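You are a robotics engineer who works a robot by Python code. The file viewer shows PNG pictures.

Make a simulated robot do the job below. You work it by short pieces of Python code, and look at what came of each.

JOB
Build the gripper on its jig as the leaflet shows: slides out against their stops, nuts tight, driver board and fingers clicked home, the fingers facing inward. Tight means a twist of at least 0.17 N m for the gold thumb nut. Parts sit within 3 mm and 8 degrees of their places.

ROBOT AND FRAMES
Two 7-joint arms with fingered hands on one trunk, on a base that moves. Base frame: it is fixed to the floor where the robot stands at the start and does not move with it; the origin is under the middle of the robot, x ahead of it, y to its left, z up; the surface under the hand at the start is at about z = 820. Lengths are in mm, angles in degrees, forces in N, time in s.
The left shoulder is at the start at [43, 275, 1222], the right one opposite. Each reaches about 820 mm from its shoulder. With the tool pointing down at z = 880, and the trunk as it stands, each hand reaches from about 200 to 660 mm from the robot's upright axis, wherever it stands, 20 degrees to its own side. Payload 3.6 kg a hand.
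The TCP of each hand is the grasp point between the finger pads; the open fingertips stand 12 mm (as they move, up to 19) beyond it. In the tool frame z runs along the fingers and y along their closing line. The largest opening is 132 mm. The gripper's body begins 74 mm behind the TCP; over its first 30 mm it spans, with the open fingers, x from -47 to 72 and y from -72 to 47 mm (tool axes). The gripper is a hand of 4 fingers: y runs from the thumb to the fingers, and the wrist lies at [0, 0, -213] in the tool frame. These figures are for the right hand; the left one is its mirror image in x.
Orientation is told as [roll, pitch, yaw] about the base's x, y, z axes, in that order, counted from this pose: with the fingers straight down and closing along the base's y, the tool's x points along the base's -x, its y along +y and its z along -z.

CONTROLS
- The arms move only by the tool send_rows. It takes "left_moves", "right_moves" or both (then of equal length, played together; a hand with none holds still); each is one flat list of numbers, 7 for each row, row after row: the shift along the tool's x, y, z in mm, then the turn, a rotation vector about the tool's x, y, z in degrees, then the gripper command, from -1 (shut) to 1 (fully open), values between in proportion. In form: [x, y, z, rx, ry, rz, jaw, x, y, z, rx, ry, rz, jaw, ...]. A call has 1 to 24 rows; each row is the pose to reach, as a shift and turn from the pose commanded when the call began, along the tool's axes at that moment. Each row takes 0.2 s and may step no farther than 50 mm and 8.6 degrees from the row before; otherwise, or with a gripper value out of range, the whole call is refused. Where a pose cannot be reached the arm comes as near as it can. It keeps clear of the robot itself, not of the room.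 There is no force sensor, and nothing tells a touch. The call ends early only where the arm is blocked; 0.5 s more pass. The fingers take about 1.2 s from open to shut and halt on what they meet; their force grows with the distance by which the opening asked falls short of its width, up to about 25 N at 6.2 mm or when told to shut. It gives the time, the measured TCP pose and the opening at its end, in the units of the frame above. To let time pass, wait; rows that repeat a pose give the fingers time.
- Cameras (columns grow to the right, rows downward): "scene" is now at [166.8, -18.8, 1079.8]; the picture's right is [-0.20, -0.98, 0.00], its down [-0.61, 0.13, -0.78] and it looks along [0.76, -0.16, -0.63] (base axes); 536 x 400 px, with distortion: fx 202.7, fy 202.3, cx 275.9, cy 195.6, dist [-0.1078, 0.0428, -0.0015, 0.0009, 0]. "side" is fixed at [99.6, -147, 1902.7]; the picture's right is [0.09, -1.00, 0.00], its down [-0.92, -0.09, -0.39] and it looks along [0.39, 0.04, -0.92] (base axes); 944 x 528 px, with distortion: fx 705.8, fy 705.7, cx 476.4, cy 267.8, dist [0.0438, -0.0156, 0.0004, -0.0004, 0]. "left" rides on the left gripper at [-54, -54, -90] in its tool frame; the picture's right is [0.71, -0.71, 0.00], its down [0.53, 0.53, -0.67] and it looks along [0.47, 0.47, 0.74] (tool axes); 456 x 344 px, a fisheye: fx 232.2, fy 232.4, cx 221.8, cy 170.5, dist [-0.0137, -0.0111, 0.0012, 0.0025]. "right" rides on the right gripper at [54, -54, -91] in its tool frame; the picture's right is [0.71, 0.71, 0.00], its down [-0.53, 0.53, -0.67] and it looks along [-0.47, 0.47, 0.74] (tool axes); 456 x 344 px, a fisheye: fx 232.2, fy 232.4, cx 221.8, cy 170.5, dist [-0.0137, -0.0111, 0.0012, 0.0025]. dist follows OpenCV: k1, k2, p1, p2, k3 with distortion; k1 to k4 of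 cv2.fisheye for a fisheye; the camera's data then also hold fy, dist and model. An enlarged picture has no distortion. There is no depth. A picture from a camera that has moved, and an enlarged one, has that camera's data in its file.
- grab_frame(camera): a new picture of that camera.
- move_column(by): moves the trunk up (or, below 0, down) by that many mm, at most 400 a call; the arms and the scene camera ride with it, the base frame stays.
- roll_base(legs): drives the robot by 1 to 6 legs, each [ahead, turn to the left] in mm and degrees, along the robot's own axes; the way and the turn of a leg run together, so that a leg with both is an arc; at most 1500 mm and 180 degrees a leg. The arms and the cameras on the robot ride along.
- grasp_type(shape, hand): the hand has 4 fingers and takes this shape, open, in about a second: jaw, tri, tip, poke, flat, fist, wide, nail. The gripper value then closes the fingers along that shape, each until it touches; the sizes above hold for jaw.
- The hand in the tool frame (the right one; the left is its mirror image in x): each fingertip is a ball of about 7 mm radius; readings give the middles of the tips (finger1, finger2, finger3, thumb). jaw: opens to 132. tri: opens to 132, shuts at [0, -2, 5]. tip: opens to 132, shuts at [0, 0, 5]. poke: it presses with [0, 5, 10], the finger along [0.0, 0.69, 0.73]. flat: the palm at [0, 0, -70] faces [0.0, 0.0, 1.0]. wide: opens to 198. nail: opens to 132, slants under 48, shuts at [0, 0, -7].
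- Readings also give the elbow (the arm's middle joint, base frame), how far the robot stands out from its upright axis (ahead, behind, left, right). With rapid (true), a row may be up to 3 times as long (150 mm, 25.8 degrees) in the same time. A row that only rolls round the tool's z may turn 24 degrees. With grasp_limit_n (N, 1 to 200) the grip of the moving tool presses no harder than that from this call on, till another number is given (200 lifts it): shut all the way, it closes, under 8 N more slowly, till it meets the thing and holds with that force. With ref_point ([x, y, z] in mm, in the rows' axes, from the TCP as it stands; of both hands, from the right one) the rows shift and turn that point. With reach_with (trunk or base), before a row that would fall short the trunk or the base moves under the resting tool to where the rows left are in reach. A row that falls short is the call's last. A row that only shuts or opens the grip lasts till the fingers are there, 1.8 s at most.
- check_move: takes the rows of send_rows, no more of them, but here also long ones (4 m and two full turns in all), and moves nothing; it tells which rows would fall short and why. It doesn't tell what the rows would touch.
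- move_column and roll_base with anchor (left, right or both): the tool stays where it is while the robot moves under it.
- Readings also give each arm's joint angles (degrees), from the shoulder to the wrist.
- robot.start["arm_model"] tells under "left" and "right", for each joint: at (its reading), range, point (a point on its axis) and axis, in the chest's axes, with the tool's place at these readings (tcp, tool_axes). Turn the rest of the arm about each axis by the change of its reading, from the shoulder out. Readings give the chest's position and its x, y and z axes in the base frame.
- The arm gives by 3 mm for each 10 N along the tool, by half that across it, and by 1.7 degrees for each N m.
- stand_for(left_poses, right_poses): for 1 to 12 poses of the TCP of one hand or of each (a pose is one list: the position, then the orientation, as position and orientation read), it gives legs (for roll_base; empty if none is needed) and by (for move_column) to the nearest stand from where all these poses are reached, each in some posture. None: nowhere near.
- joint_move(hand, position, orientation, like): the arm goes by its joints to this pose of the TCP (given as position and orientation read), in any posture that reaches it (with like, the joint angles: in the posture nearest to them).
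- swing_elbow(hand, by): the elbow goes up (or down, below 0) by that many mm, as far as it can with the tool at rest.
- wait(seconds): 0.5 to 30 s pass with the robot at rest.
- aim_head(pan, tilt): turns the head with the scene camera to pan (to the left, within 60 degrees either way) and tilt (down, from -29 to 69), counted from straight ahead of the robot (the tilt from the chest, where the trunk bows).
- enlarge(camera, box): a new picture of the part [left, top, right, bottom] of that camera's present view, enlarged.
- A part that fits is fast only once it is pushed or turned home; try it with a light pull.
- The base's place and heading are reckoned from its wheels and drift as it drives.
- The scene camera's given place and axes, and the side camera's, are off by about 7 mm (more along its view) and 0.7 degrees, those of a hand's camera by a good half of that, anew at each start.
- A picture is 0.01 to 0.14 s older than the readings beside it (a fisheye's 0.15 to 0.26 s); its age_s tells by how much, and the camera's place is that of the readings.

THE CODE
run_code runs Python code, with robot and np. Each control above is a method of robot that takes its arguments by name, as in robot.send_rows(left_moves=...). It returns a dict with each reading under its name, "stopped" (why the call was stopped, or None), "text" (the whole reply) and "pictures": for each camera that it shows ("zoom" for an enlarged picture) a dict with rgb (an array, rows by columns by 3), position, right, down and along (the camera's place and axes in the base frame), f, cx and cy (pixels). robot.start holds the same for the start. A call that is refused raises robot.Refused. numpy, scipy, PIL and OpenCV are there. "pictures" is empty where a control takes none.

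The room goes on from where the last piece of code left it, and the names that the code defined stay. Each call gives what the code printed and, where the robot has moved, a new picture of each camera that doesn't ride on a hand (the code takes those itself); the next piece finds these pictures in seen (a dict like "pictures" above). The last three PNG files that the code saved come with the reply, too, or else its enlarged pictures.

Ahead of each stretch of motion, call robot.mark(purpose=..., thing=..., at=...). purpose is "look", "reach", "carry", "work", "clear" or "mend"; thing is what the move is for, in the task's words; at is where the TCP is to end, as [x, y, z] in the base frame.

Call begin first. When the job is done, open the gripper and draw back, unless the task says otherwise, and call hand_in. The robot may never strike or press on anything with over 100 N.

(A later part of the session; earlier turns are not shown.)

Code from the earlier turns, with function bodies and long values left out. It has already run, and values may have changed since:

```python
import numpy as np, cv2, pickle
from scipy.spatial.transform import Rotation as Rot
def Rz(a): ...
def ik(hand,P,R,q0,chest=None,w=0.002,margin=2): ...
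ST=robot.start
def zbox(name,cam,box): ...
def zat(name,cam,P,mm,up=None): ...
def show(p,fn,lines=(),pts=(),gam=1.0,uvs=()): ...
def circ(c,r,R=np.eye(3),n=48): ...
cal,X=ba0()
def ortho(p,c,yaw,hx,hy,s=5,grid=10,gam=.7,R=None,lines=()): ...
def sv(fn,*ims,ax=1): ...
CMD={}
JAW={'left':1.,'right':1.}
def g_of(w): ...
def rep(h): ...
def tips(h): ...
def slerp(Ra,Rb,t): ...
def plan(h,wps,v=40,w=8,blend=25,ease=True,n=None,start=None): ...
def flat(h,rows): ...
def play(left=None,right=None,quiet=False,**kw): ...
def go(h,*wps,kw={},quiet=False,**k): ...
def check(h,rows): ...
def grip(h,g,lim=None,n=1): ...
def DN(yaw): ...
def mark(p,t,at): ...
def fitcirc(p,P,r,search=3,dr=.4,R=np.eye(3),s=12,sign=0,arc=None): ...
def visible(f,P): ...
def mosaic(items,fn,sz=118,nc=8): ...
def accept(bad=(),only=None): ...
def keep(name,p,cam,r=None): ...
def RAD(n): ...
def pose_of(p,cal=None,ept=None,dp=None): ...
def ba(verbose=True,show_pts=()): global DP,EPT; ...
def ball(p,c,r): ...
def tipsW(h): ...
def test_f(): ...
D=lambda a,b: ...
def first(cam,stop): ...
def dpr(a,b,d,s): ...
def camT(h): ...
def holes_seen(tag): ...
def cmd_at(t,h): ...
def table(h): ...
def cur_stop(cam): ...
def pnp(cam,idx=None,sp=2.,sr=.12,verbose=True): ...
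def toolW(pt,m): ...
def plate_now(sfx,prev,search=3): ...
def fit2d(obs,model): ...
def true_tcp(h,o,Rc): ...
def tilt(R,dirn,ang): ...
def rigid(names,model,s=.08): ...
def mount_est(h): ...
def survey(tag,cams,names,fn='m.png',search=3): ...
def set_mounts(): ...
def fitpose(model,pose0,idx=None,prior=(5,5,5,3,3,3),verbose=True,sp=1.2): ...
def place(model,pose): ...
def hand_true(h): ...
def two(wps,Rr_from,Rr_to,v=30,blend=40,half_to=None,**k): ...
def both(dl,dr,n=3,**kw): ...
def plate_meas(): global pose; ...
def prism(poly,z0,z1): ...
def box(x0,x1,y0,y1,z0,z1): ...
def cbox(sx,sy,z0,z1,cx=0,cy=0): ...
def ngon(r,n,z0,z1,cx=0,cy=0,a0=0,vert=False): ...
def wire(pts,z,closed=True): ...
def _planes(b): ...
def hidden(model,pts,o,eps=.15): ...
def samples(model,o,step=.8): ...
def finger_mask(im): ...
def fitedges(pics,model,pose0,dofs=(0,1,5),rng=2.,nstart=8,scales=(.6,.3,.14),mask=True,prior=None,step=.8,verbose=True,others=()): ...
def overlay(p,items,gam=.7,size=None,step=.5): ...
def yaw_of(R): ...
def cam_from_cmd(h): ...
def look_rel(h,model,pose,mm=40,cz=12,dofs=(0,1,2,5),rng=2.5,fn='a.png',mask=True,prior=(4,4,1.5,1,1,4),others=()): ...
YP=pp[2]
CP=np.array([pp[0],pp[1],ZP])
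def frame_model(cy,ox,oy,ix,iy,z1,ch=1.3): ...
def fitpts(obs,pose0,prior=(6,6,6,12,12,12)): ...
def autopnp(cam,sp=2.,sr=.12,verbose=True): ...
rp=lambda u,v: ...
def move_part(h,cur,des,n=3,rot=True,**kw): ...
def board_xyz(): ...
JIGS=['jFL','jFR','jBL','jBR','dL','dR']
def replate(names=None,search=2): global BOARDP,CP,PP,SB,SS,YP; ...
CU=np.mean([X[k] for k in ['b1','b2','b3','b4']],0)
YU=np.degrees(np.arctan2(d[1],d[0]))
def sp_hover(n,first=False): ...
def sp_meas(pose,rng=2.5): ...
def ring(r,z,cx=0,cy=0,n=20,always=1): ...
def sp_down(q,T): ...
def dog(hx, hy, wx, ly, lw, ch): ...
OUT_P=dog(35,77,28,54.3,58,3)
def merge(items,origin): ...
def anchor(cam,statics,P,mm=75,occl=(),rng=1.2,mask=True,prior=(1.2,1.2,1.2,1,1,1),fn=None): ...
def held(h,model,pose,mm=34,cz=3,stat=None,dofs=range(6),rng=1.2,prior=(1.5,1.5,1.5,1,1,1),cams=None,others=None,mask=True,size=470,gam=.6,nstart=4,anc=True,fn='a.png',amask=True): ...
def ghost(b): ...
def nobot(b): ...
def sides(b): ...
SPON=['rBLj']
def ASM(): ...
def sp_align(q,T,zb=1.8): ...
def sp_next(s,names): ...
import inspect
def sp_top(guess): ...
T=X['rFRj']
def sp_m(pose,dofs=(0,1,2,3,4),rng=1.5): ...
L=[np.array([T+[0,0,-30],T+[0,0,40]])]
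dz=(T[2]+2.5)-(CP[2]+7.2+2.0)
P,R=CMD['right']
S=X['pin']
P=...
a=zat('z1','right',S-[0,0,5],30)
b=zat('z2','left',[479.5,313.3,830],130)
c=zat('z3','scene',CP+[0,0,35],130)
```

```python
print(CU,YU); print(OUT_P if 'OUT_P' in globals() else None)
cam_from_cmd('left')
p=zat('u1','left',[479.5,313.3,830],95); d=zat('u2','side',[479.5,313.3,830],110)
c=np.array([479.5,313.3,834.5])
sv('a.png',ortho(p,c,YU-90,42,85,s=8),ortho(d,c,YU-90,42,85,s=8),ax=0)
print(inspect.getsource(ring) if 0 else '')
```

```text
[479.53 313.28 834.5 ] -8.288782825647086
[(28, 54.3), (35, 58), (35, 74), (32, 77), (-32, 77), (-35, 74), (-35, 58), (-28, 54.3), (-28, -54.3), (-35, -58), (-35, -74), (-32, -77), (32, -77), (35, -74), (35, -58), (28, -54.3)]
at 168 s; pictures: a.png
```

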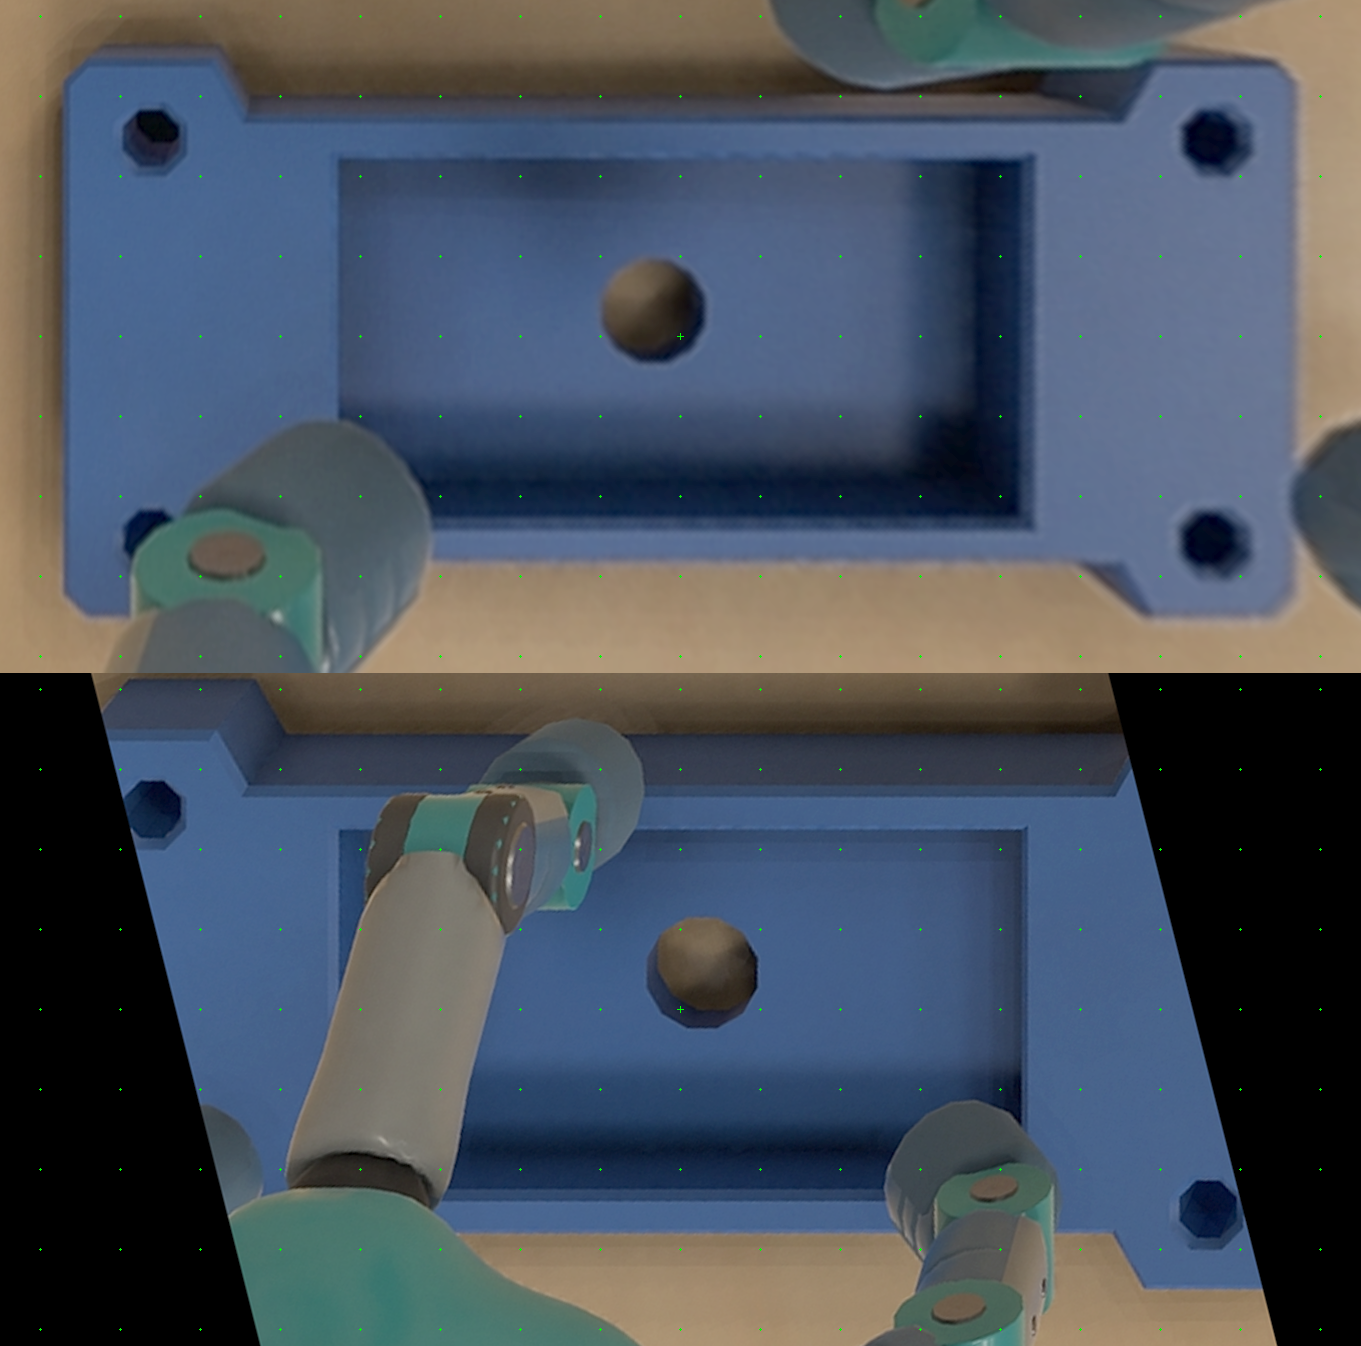

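```python
def cw(r,z,cx=0,cy=0,n=16,always=0):
    a=np.arange(n)*2*np.pi/n; w=wire(np.c_[cx+r*np.cos(a),cy+r*np.sin(a)],z); w['always']=always; return w
def gh(b): b=dict(b); b['ghost']=True; return b
OB=np.array(OUT_P,float); OBi=OB-np.sign(OB)*.45
M_BLUE=[gh(box(-34.4,34.4,58.3,74,0,14)),gh(box(-34.4,34.4,-74,-58.3,0,14)),gh(box(-27.4,27.4,43.4,76.4,0,14)),gh(box(-27.4,27.4,-76.4,-43.4,0,14)),
        gh(box(23,27.4,-44,44,0,14)),gh(box(-27.4,-23,-44,44,0,14)),gh(box(-27.4,27.4,-44,44,0,3.3)),
        wire(OBi,13.9),wire(OBi,.2),wire([(22.9,43.2),(-22.9,43.2),(-22.9,-43.2),(22.9,-43.2)],13.9),cw(7,3.5)]+[cw(3.8,14,sx*25,sy*66,8) for sx in(1,-1) for sy in (1,-1)]
UP=(np.array([479.5,313.3,820.5]),Rz(YU-90))
q,im=look_rel('left',M_BLUE,UP,mm=95,cz=10,dofs=(0,1,2,5),rng=1.5,mask=False,fn=None)
yu=yaw_of(q[1])+90
mark('reach','blue housing',[q[0][0],q[0][1],833])
go('left',([q[0][0],q[0][1],853],DN(yu+45),g_of(106)),v=30,w=9.5 if 0 else 8)
q,im2=look_rel('left',M_BLUE,q,mm=95,cz=10,dofs=(0,1,2,5),rng=1.5,mask=False,fn=None)
sv('a.png',im,im2); print(tips('left'))
```

```text
edgefit [479.44 314.02 820.99] rpy [  0.     0.   -98.48] moved [-0.06  0.72  0.49  0.    0.   -0.19] [np.float64(2.87)] [1235]
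left t=170.3 P [479.2 315.2 852.1] o [-0.1  0.1 36.6] meas-cmd [-0.24  1.18 -0.9 ] [-0.14  0.02  0.08] w 104.2 q [  73   84 -103  118 -100   54   10]
edgefit [480.09 313.76 822.42] rpy [  0.     0.   -98.39] moved [ 0.64 -0.26  1.43  0.    0.    0.09] [np.float64(3.49)] [1064]
[[-58.8   0.1   5.9]
 [ -0.5  59.7   6.3]
 [ 58.5   0.8   4.8]
 [ -0.2 -59.3   4.7]]
at 170 s; pictures: scene, side, a.png
```

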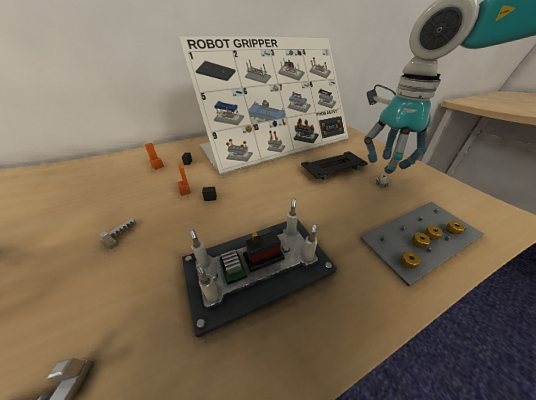

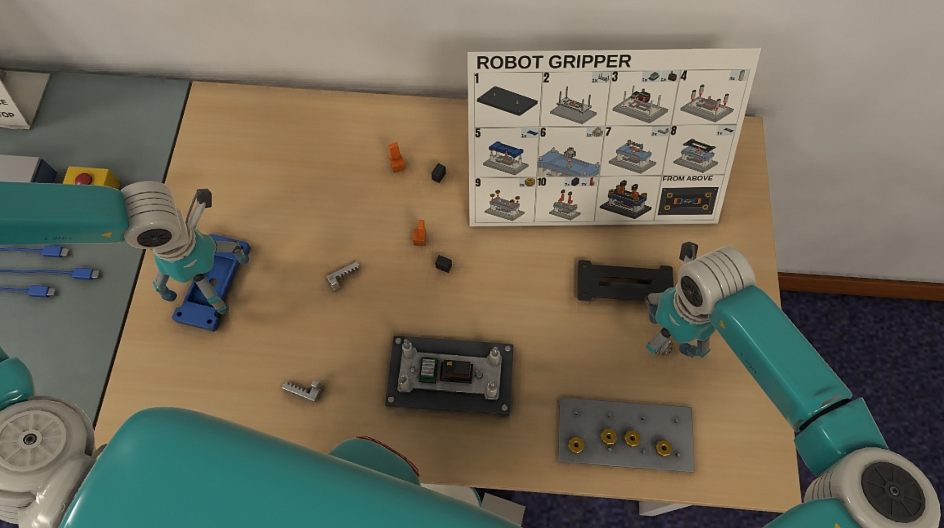

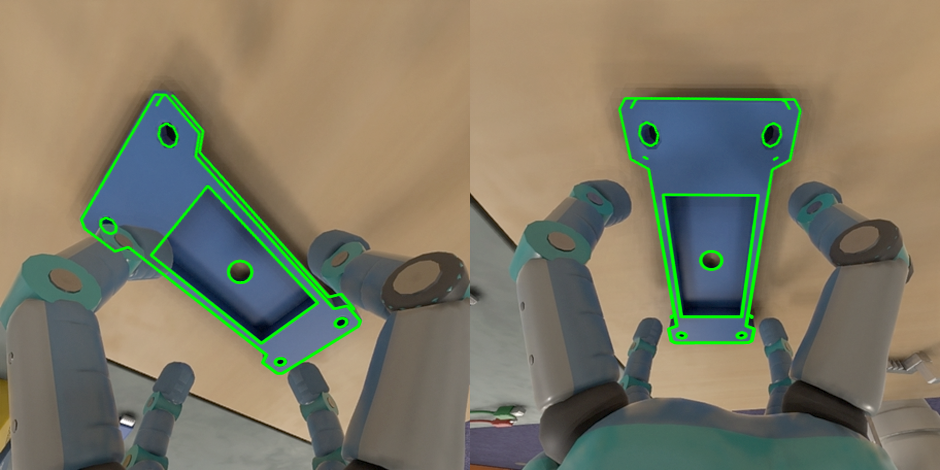

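```python
mark('reach','blue housing',[480.1,313.8,835])
go('left',([480.1,313.8,835.2],DN(yaw_of(q[1])+135),g_of(98)),n=3)
play(left=[(*CMD['left'],g_of(68))]*2,grasp_limit_n=200); print(tips('left'))
P,R=CMD['left']; mark('carry','blue housing',[CP[0],CP[1],890])
play(left=[(P+[0,0,z],R,JAW['left']) for z in (3,9,18,30,42)]); print(tips('left'))
q2,im=look_rel('left',M_BLUE,(q[0]+[0,0,42],q[1]),mm=95,cz=10,dofs=range(6),rng=1.5,mask=False,prior=(3,3,3,2,2,2))
print(q2[0]-CMD['left'][0])
```

```text
left t=171.4 P [479.8 313.6 835.4] o [-0.1  0.  36.5] meas-cmd [-0.3 -0.2  0.2] [-0.08 -0.06 -0.11] w 94.7 q [  71   82 -103  116 -102   52   11]
left t=172.7 P [479.8 313.7 835.3] o [-0.1 -0.1 36.5] meas-cmd [-0.3 -0.1  0.1] [-0.02 -0.14 -0.11] w 75.0 q [  71   82 -103  116 -102   52   11]
[[-44.1   0.    5.6]
 [  0.   44.4   4.7]
 [ 44.3   0.6   5.4]
 [ -0.5 -44.9   4.9]]
left t=174.3 P [482.  314.4 877.2] o [-0.1  0.  36.5] meas-cmd [1.9 0.6 0. ] [-0.08 -0.06 -0.11] w 75.0 q [  74   86 -101  120  -97   57    9]
[[-44.1   0.    5.6]
 [  0.   44.4   4.7]
 [ 44.3   0.6   5.4]
 [ -0.5 -44.9   4.9]]
edgefit [481.22 314.27 864.12] rpy [  0.24  -0.72 -98.66] moved [ 1.13  0.51 -0.31 -0.74 -0.13 -0.27] [np.float64(3.67)] [1056]
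[  1.12   0.47 -13.08]
at 174 s; pictures: scene, side, a.png
```

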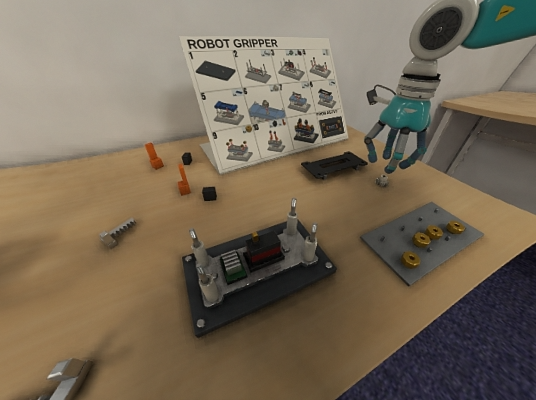

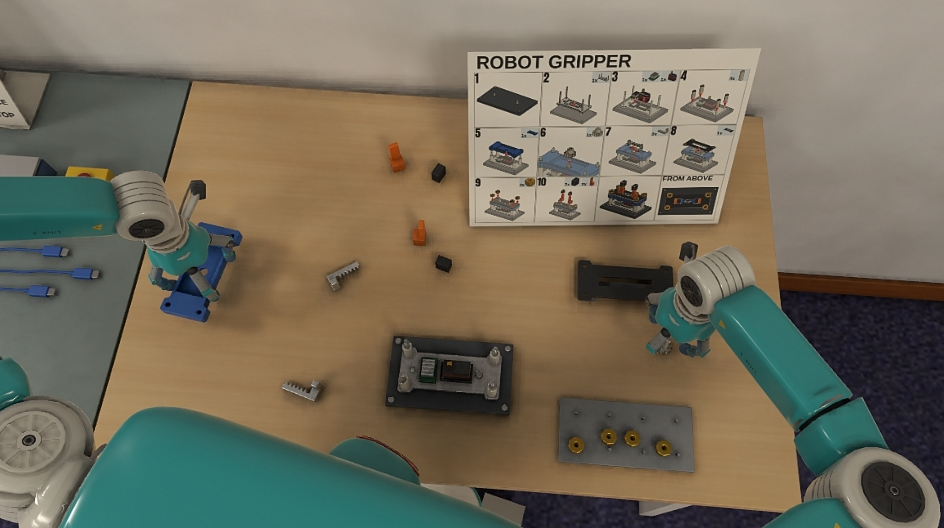

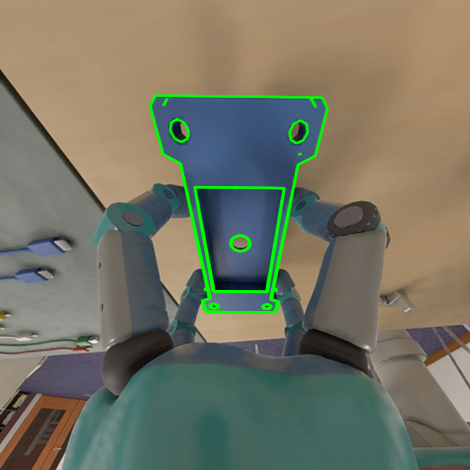

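```python
P,R=CMD['left']; Q=Rz(YP-180)@q2[1].T; dy=YP-180-yaw_of(q2[1]); Rn=Rz(dy)@R
off=Rz(dy)@(q2[0]-P); Pn=np.array([CP[0],CP[1],912.5])-off
mark('carry','blue housing',[CP[0],CP[1],890])
go('left',([460,250,938],slerp(R,Rn,.15)),([Pn[0]+5,Pn[1]+25,942],Rn),(Pn,Rn),v=40,w=8,blend=35); print(tips('left'))
q=held('left',M_BLUE,(np.array([CP[0],CP[1],912.5]),Rz(dy)@q2[1]),mm=95,cz=7,dofs=range(6),rng=2.5,prior=(3,3,3,1.5,1.5,1.5),mask=False,size=700,amask=False)
print(q[0]-CP, yaw_of(q[1])+180-YP)
```

```text
left t=177.4 P [362.3 -86.1 926.2] o [ -0.1   0.1 -43.8] meas-cmd [-1.55  0.68  0.62] [-0.    0.14  0.06] w 74.5 q [ 94  19 -90 104 -91  72 -19]
[[-44.1   0.    5.6]
 [  0.   44.4   4.7]
 [ 44.3   0.6   5.4]
 [  0.  -44.3   5. ]]
pnp left dp [ 0.52  2.33 -2.38  0.04  0.07  0.15] +- [0.28 0.24 0.48] used {'dL': 0.6, 'rFRj': 0.5}
   true tcp [362.57 -84.52 923.69] -cmd [-1.27  2.26 -1.9 ]
pnp scene dp [-0.18  0.04  0.19  0.01 -0.   -0.01] +- [0.23 0.23 0.25] used {'jFL': 0.2, 'jFR': 0.7, 'dL': 0.3, 'dR': 1.2}
anchor left shift [ 2.35 -1.   -1.67] ('true-cmd', array([ 1.07,  1.26, -3.57]))
edgefit [365.5  -86.46 908.8 ] rpy [  -0.22    2.03 -178.84] moved [ 1.    1.35 -3.7   0.51 -2.74  0.29] [np.float64(3.49), np.float64(2.08)] [1058, 1243]
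[ 1.    1.35 76.15] 0.28830905303113263
at 177 s; pictures: scene, side, a.png
```

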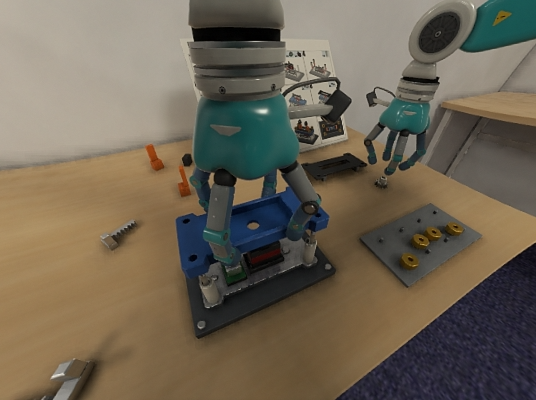

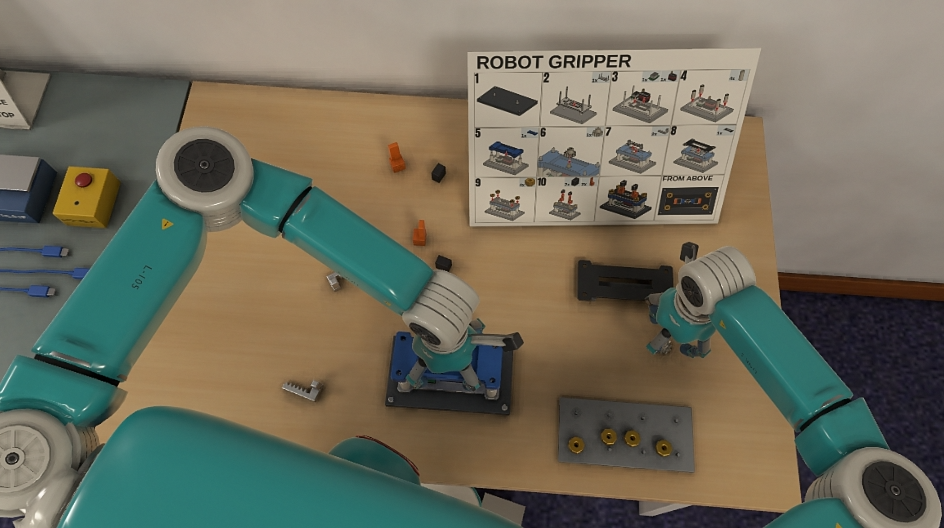

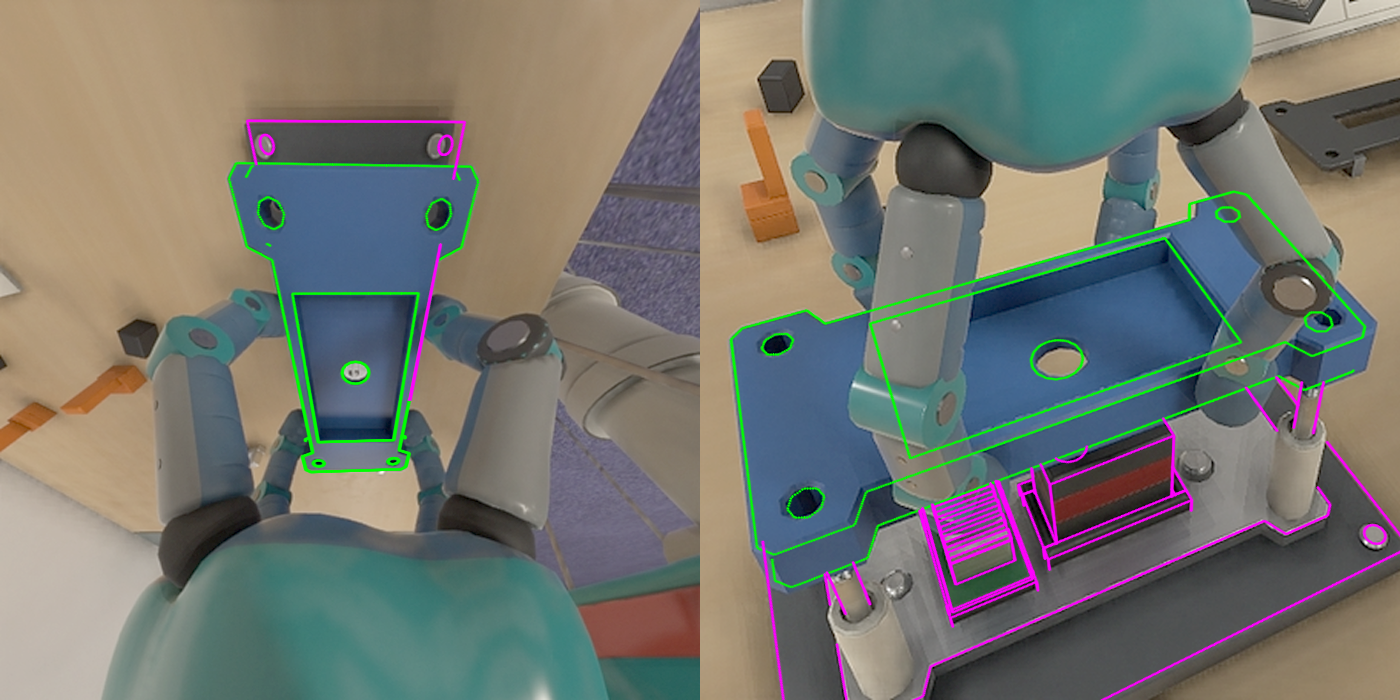

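```python
def fit2(model,pose,mm=95,cz=7,dofs=range(6),rng=2.5,prior=(3,3,3,1.5,1.5,1.5),mask=False,size=650,pnp=True,others=None,extra=(),nstart=6,gam=.6,fn='a.png',cams=('scene','side')):
    if pnp: survey('s',['scene'],JIGS,search=1.5,fn=None); autopnp('scene',verbose=False)
    Ps=[zat('f_'+c,c,pose[0]+[0,0,cz],mm*(1.15 if c=='scene' else 1.45 if c=='side' else 1)) for c in cams]+list(extra)
    others=ASM() if others is None else others
    q=fitedges(Ps,model,pose,dofs=dofs,rng=rng,prior=prior,mask=mask,others=others,nstart=nstart)
    ims=[overlay(p,[(model,q),(merge(others,CP),(CP,np.eye(3)))],gam=gam,size=size) for p in Ps]
    w=int(size*1.35); ims=[i[:,max(0,(i.shape[1]-w)//2):(i.shape[1]+w)//2] for i in ims]
    if fn: sv(fn,*ims)
    return q
q=fit2(M_BLUE,(np.array([363.3,-87,911.5]),Rz(YP-180)))
print(q[0]-CP, yaw_of(q[1])+180-YP)
```

```text
edgefit [361.36 -86.57 912.7 ] rpy [  -0.17    0.53 -178.91] moved [-1.94  0.43  1.2   0.18 -0.52  0.23] [np.float64(2.63), np.float64(2.0)] [1239, 1335]
[-3.14  1.24 80.05] 0.22541339310953867
at 177 s; pictures: a.png
```

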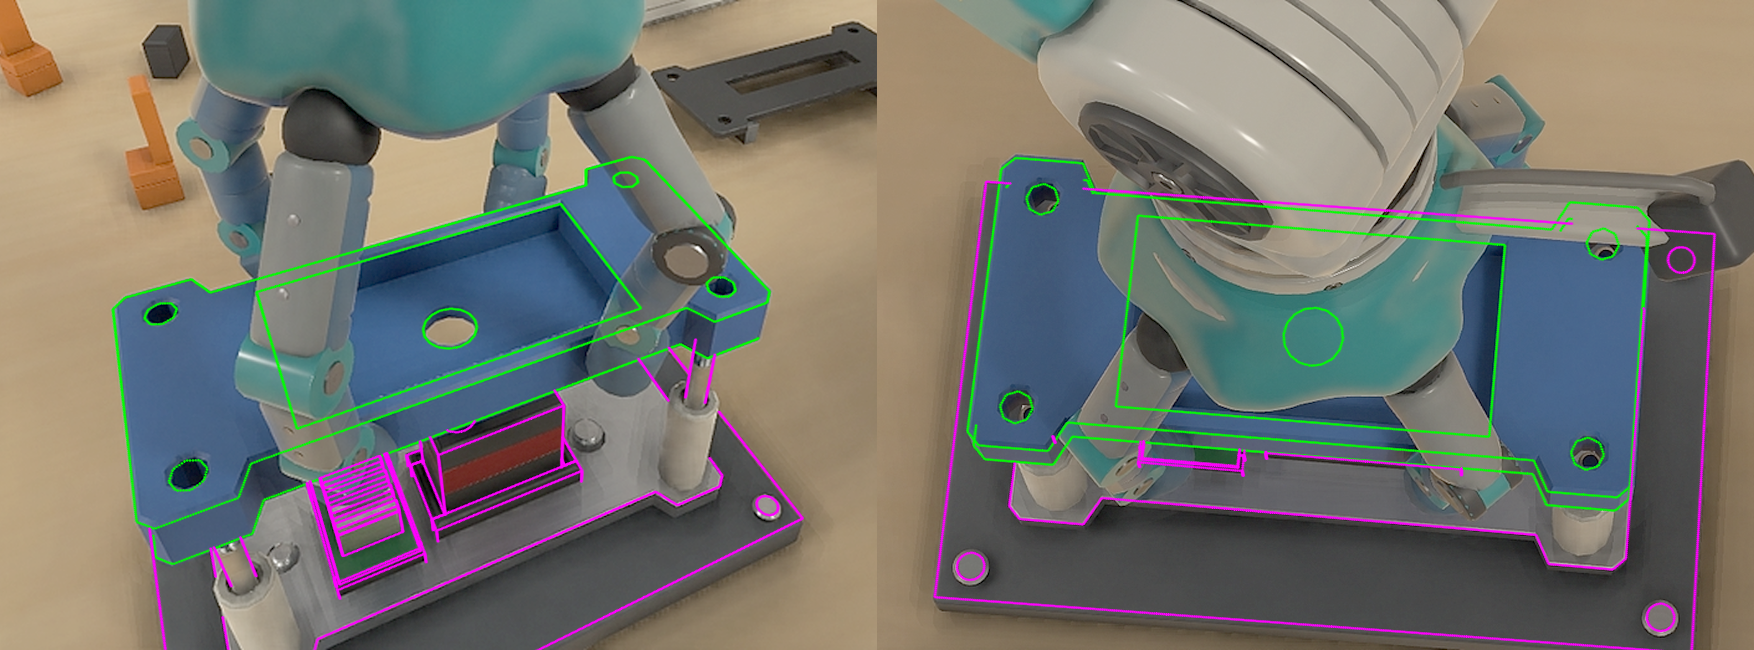

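```python
des=(np.array([CP[0],CP[1],908.6]),Rz(YP-180))
mark('carry','blue housing',[CP[0],CP[1],890])
move_part('left',q,des,n=3)
q=fit2(M_BLUE,des,rng=1.5); print(q[0]-CP, yaw_of(q[1])+180-YP)
```

```text
left t=178.5 P [367.2 -87.8 922. ] o [ -0.7   0.4 -44.1] meas-cmd [0.13 0.21 0.55] [-0.05  0.25 -0.01] w 74.5 q [ 93  19 -90 102 -91  72 -21]
edgefit [365.39 -87.69 908.15] rpy [   0.28   -0.13 -179.39] moved [ 0.89  0.11 -0.45 -0.29  0.13 -0.26] [np.float64(2.65), np.float64(2.03)] [1239, 1335]
[ 0.89  0.11 75.5 ] -0.25913159870594404
at 179 s; pictures: scene, side, a.png
```

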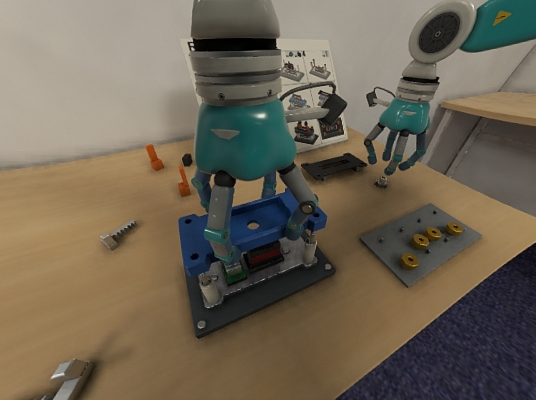

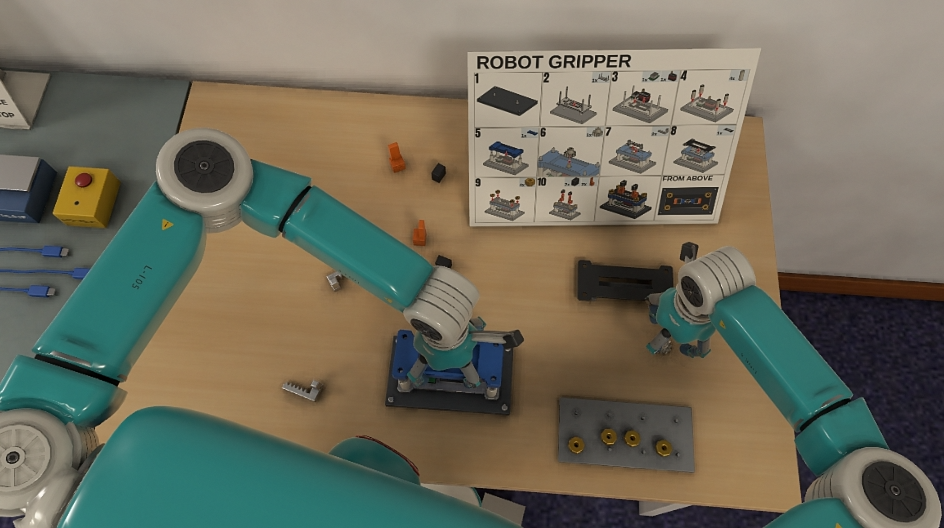

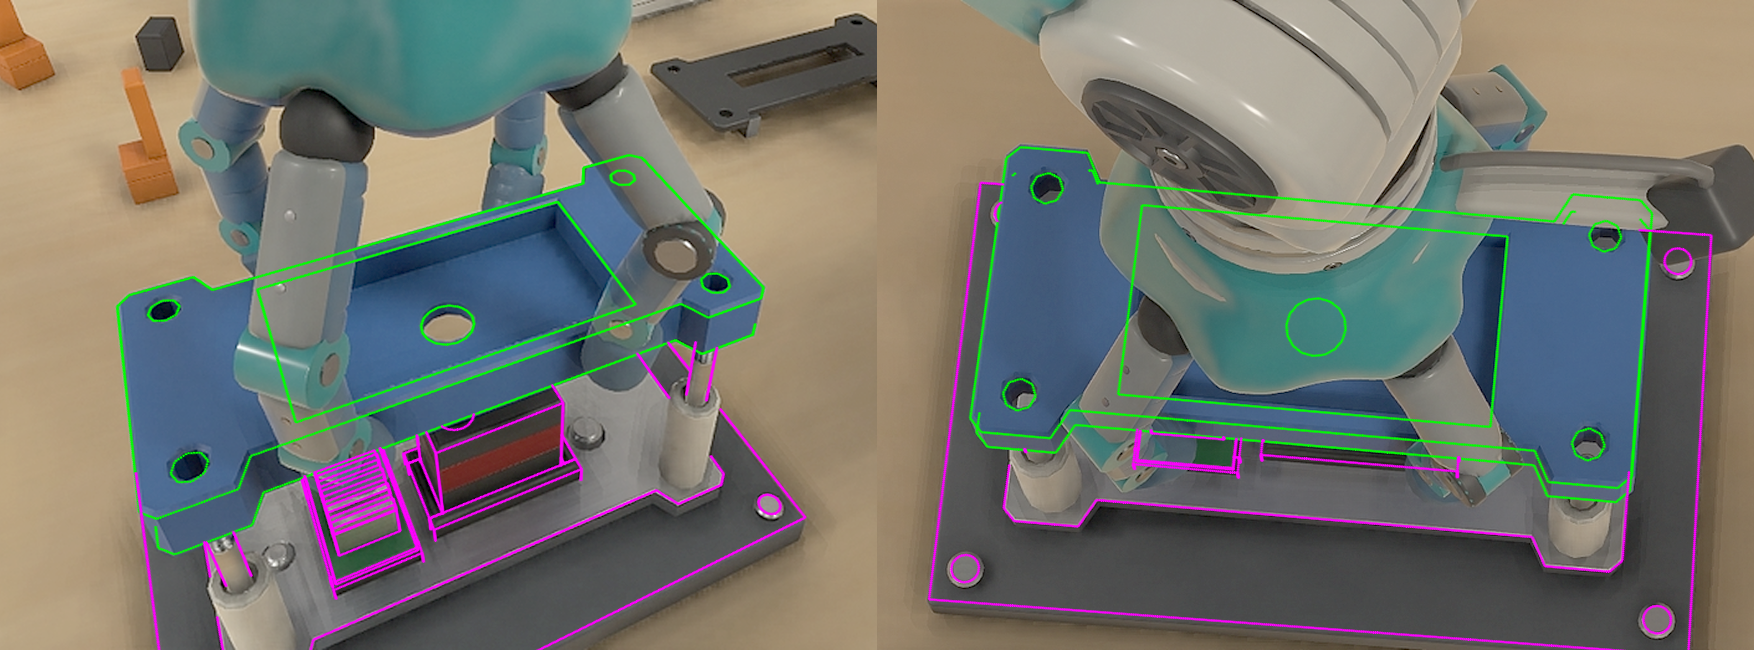

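```python
P,R=CMD['left']; R2=Rz(.15)@R; e=np.array([-.6,-.1,0])
play(left=[(P+e-[0,0,z],R2,JAW['left']) for z in (1.5,4,7,11)])
q=fit2(M_BLUE,(des[0]-[0,0,11.5],des[1]),rng=1.5); print(q[0]-CP, yaw_of(q[1])+180-YP)
tl=Rot.from_matrix(q[1]@des[1].T).magnitude()*57.3
if q[0][2]<899 and tl<1.5:
    P,R=CMD['left']; dz=q[0][2]-876.3; e=np.r_[(CP-q[0])[:2]*.6,0]
    play(left=[(P+e-[0,0,z],R,JAW['left']) for z in (4,10,16,dz-1.2,dz)])
    q=fit2(M_BLUE,(np.r_[CP[:2],876.3],des[1]),rng=1.5); print(q[0]-CP, yaw_of(q[1])+180-YP)
```

```text
left t=179.8 P [366.2 -88.  911.1] o [ -0.7   0.4 -44. ] meas-cmd [-0.27  0.11  0.65] [-0.05  0.25 -0.06] w 74.5 q [ 92  18 -91 102 -92  71 -21]
edgefit [364.77 -87.92 897.54] rpy [   0.     -0.23 -179.16] moved [ 0.28 -0.11  0.44 -0.01  0.23 -0.03] [np.float64(2.58), np.float64(2.04)] [1239, 1335]
[ 0.28 -0.11 64.89] -0.026950838934392096
left t=181.5 P [366.3 -87.8 890.9] o [ -0.6   0.3 -44. ] meas-cmd [-0.01  0.24  1.7 ] [-0.05  0.11 -0.06] w 67.6 q [ 90  17 -93 101 -94  70 -20]
edgefit [364.82 -87.86 879.27] rpy [   0.07    0.49 -178.93] moved [ 0.33 -0.05  2.97 -0.07 -0.49  0.2 ] [np.float64(2.63), np.float64(1.88)] [1182, 1307]
[ 0.33 -0.05 46.63] 0.20326350895482415
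at 182 s; pictures: scene, side, a.png
```

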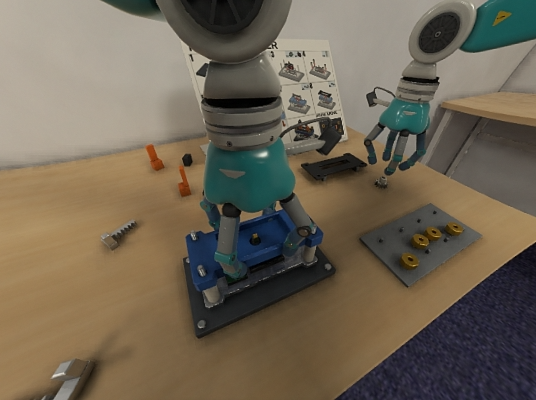

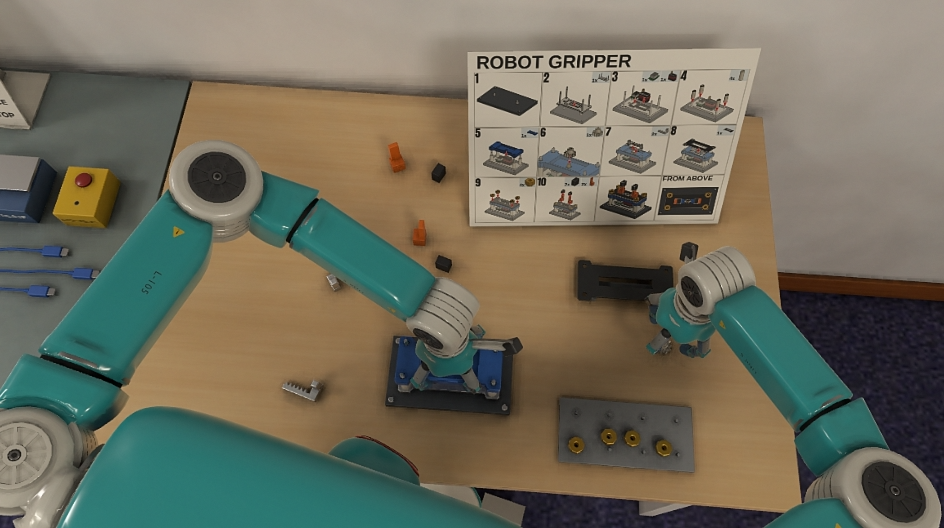

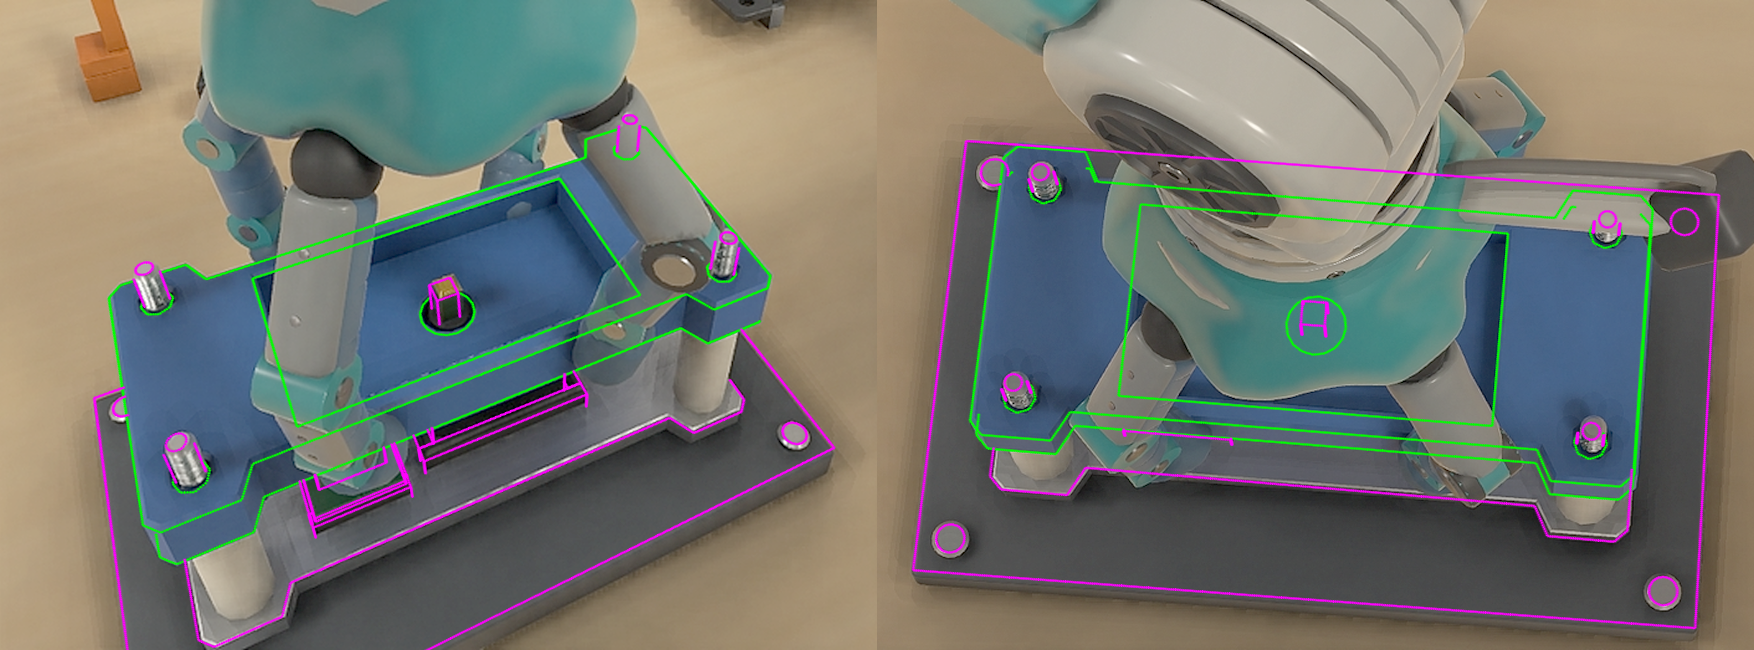

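```python
print(tips('left'))
a=zat('z1','scene',CP+Rz(YP)@[-28,55,42],40); b=zat('z2','scene',CP+Rz(YP)@[-28,-52,42],45)
sv('a.png',show(a,None,gam=.6),show(b,None,gam=.6))
c=zat('z3','left',CP+[0,0,52],70); sv('b.png',show(c,None,gam=.6))
```

```text
[[-39.8   0.    4. ]
 [  0.1  40.1   4.9]
 [ 39.4  -0.1   5.2]
 [  0.4 -40.3   5.1]]
at 182 s; pictures: a.png, b.png
```

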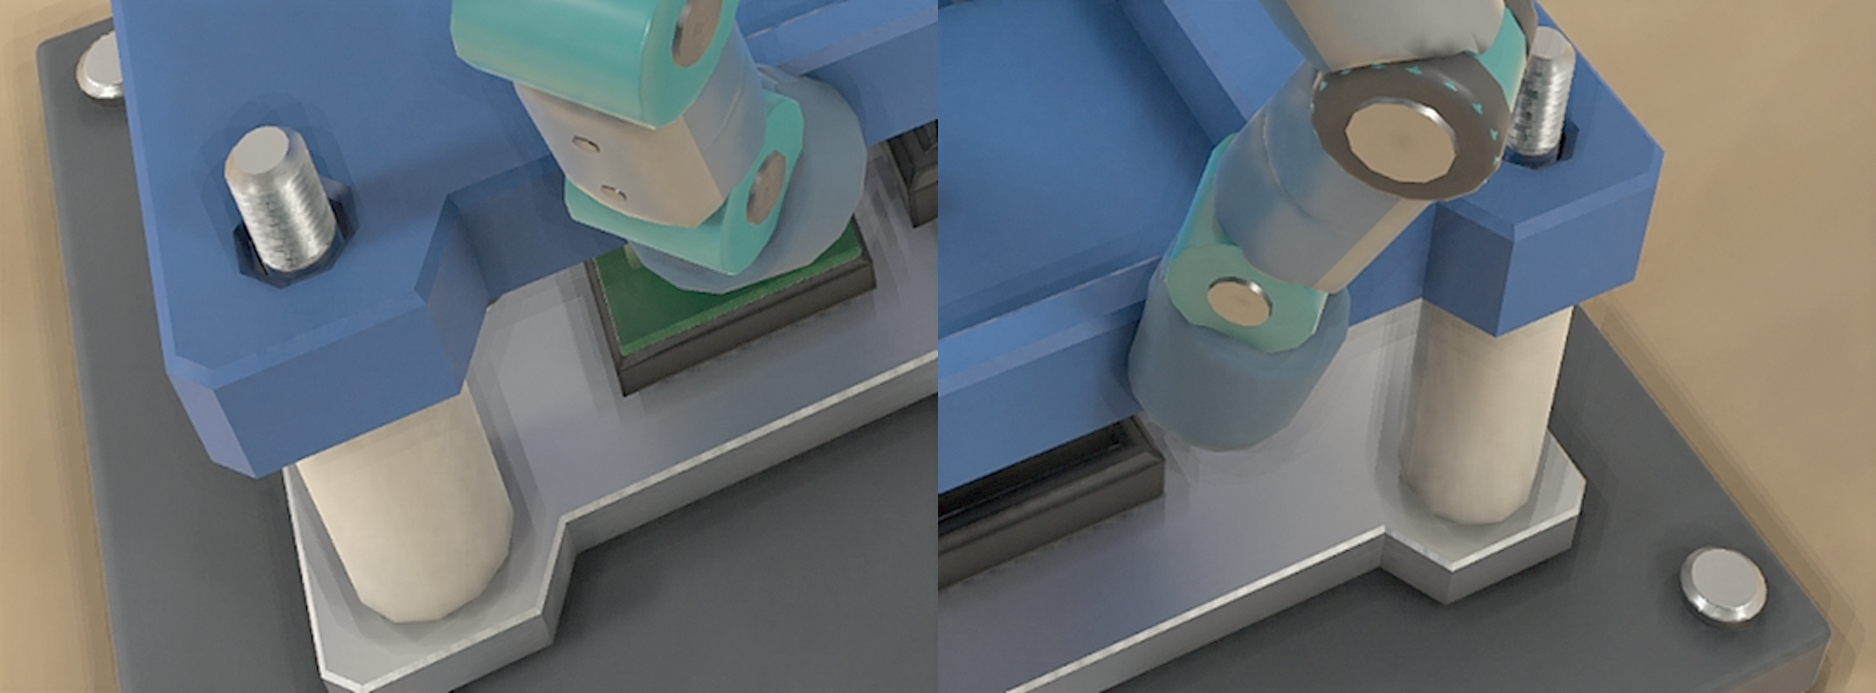

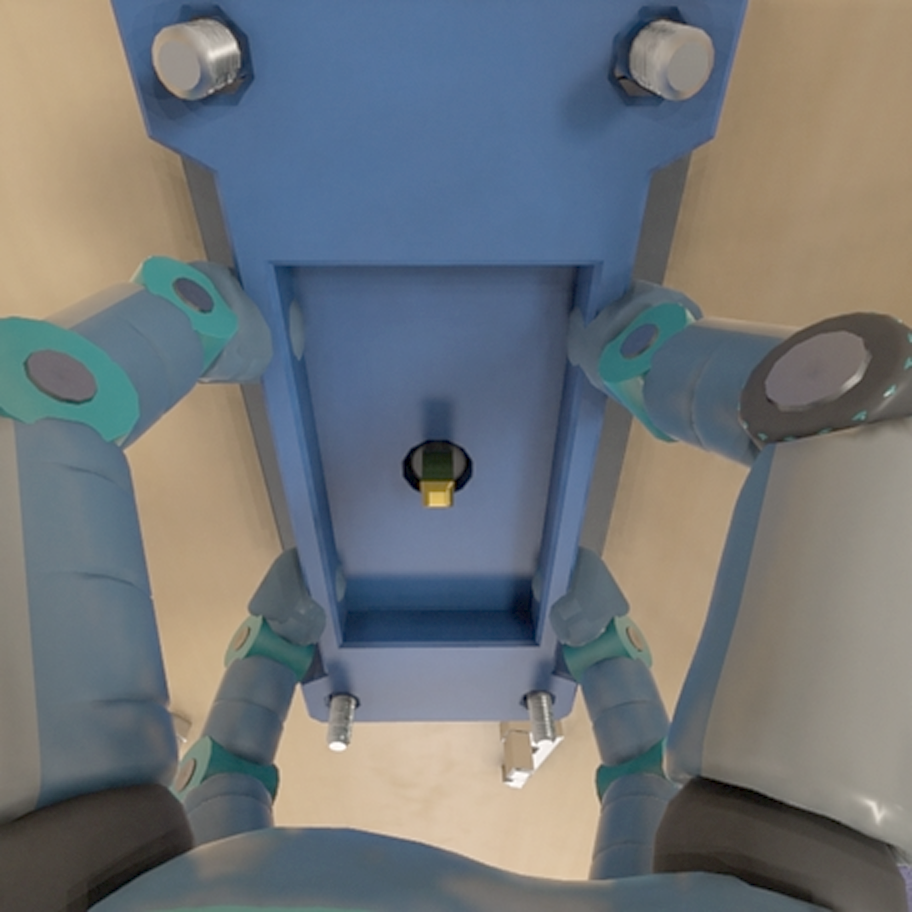

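```python
P,R=CMD['left']; mark('clear','blue housing',P+[0,0,45])
play(left=[(P,R,g_of(94))]*1); print(tips('left'))
q=fit2(M_BLUE,(np.r_[CP[:2],877.5],des[1]),rng=2,fn=None); print(q[0]-CP, yaw_of(q[1])+180-YP)
a=zat('z1','scene',CP+Rz(YP)@[-28,55,42],40); b=zat('z2','scene',CP+Rz(YP)@[-28,-52,42],45)
sv('a.png',show(a,None,gam=.6),show(b,None,gam=.6))
```

```text
left t=183.0 P [367.2 -88.3 890.1] o [ -0.6   0.3 -44. ] meas-cmd [ 0.89 -0.26  0.9 ] [-0.05  0.11 -0.06] w 94.4 q [ 90  17 -93 101 -94  70 -20]
[[-54.6  -0.1   6.1]
 [  0.1  54.    5.6]
 [ 54.5   0.6   4.8]
 [  0.1 -54.6   5.1]]
edgefit [364.78 -88.91 879.98] rpy [   0.11    0.38 -178.95] moved [ 0.28 -1.1   2.48 -0.1  -0.38  0.18] [np.float64(2.57), np.float64(2.03)] [1187, 1308]
[ 0.28 -1.1  47.33] 0.18312284728808004
at 183 s; pictures: scene, side, a.png
```

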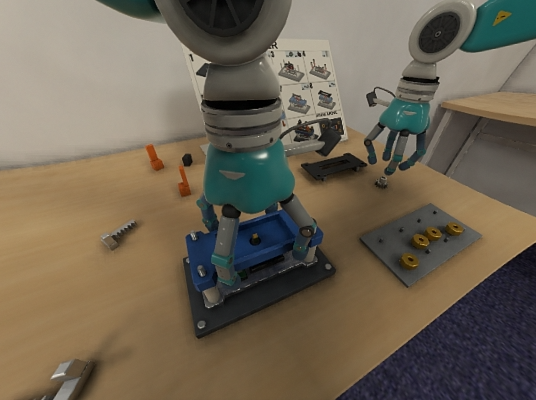

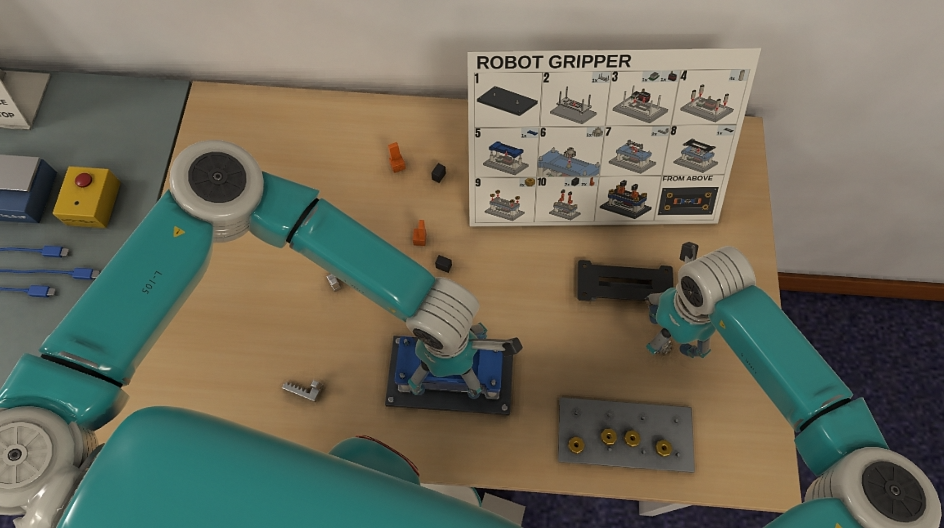

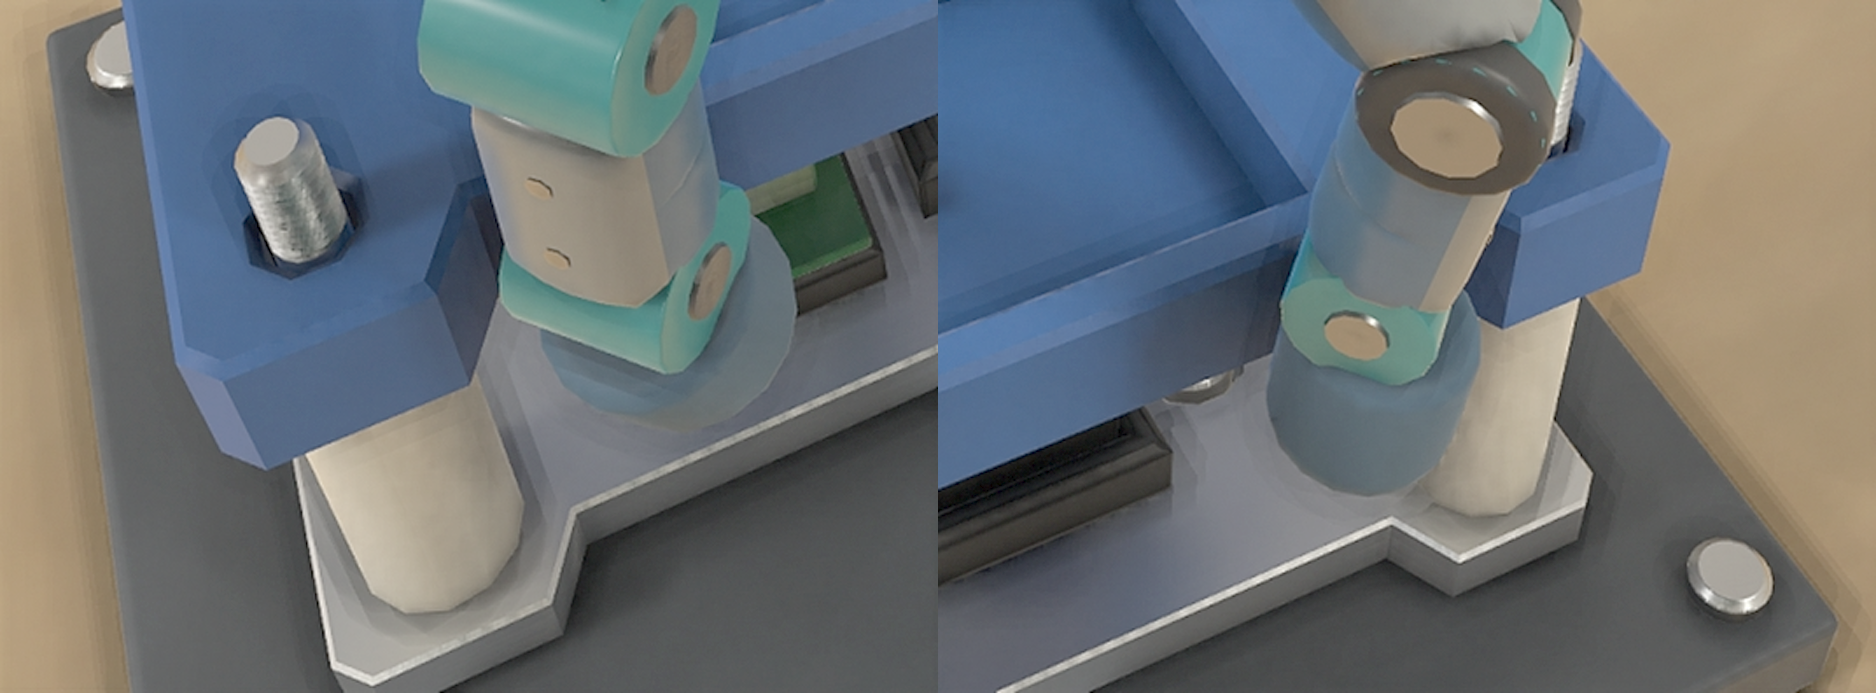

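```python
a=zat('z1','right',CP+Rz(YP)@[0,-66,40],70)
sv('a.png',np.rot90(show(a,None,gam=.6),0))
b=zbox('lf','side',[465,40,765,230]); sv('b.png',show(b,None))
```

```text
at 183 s; pictures: a.png, b.png
```

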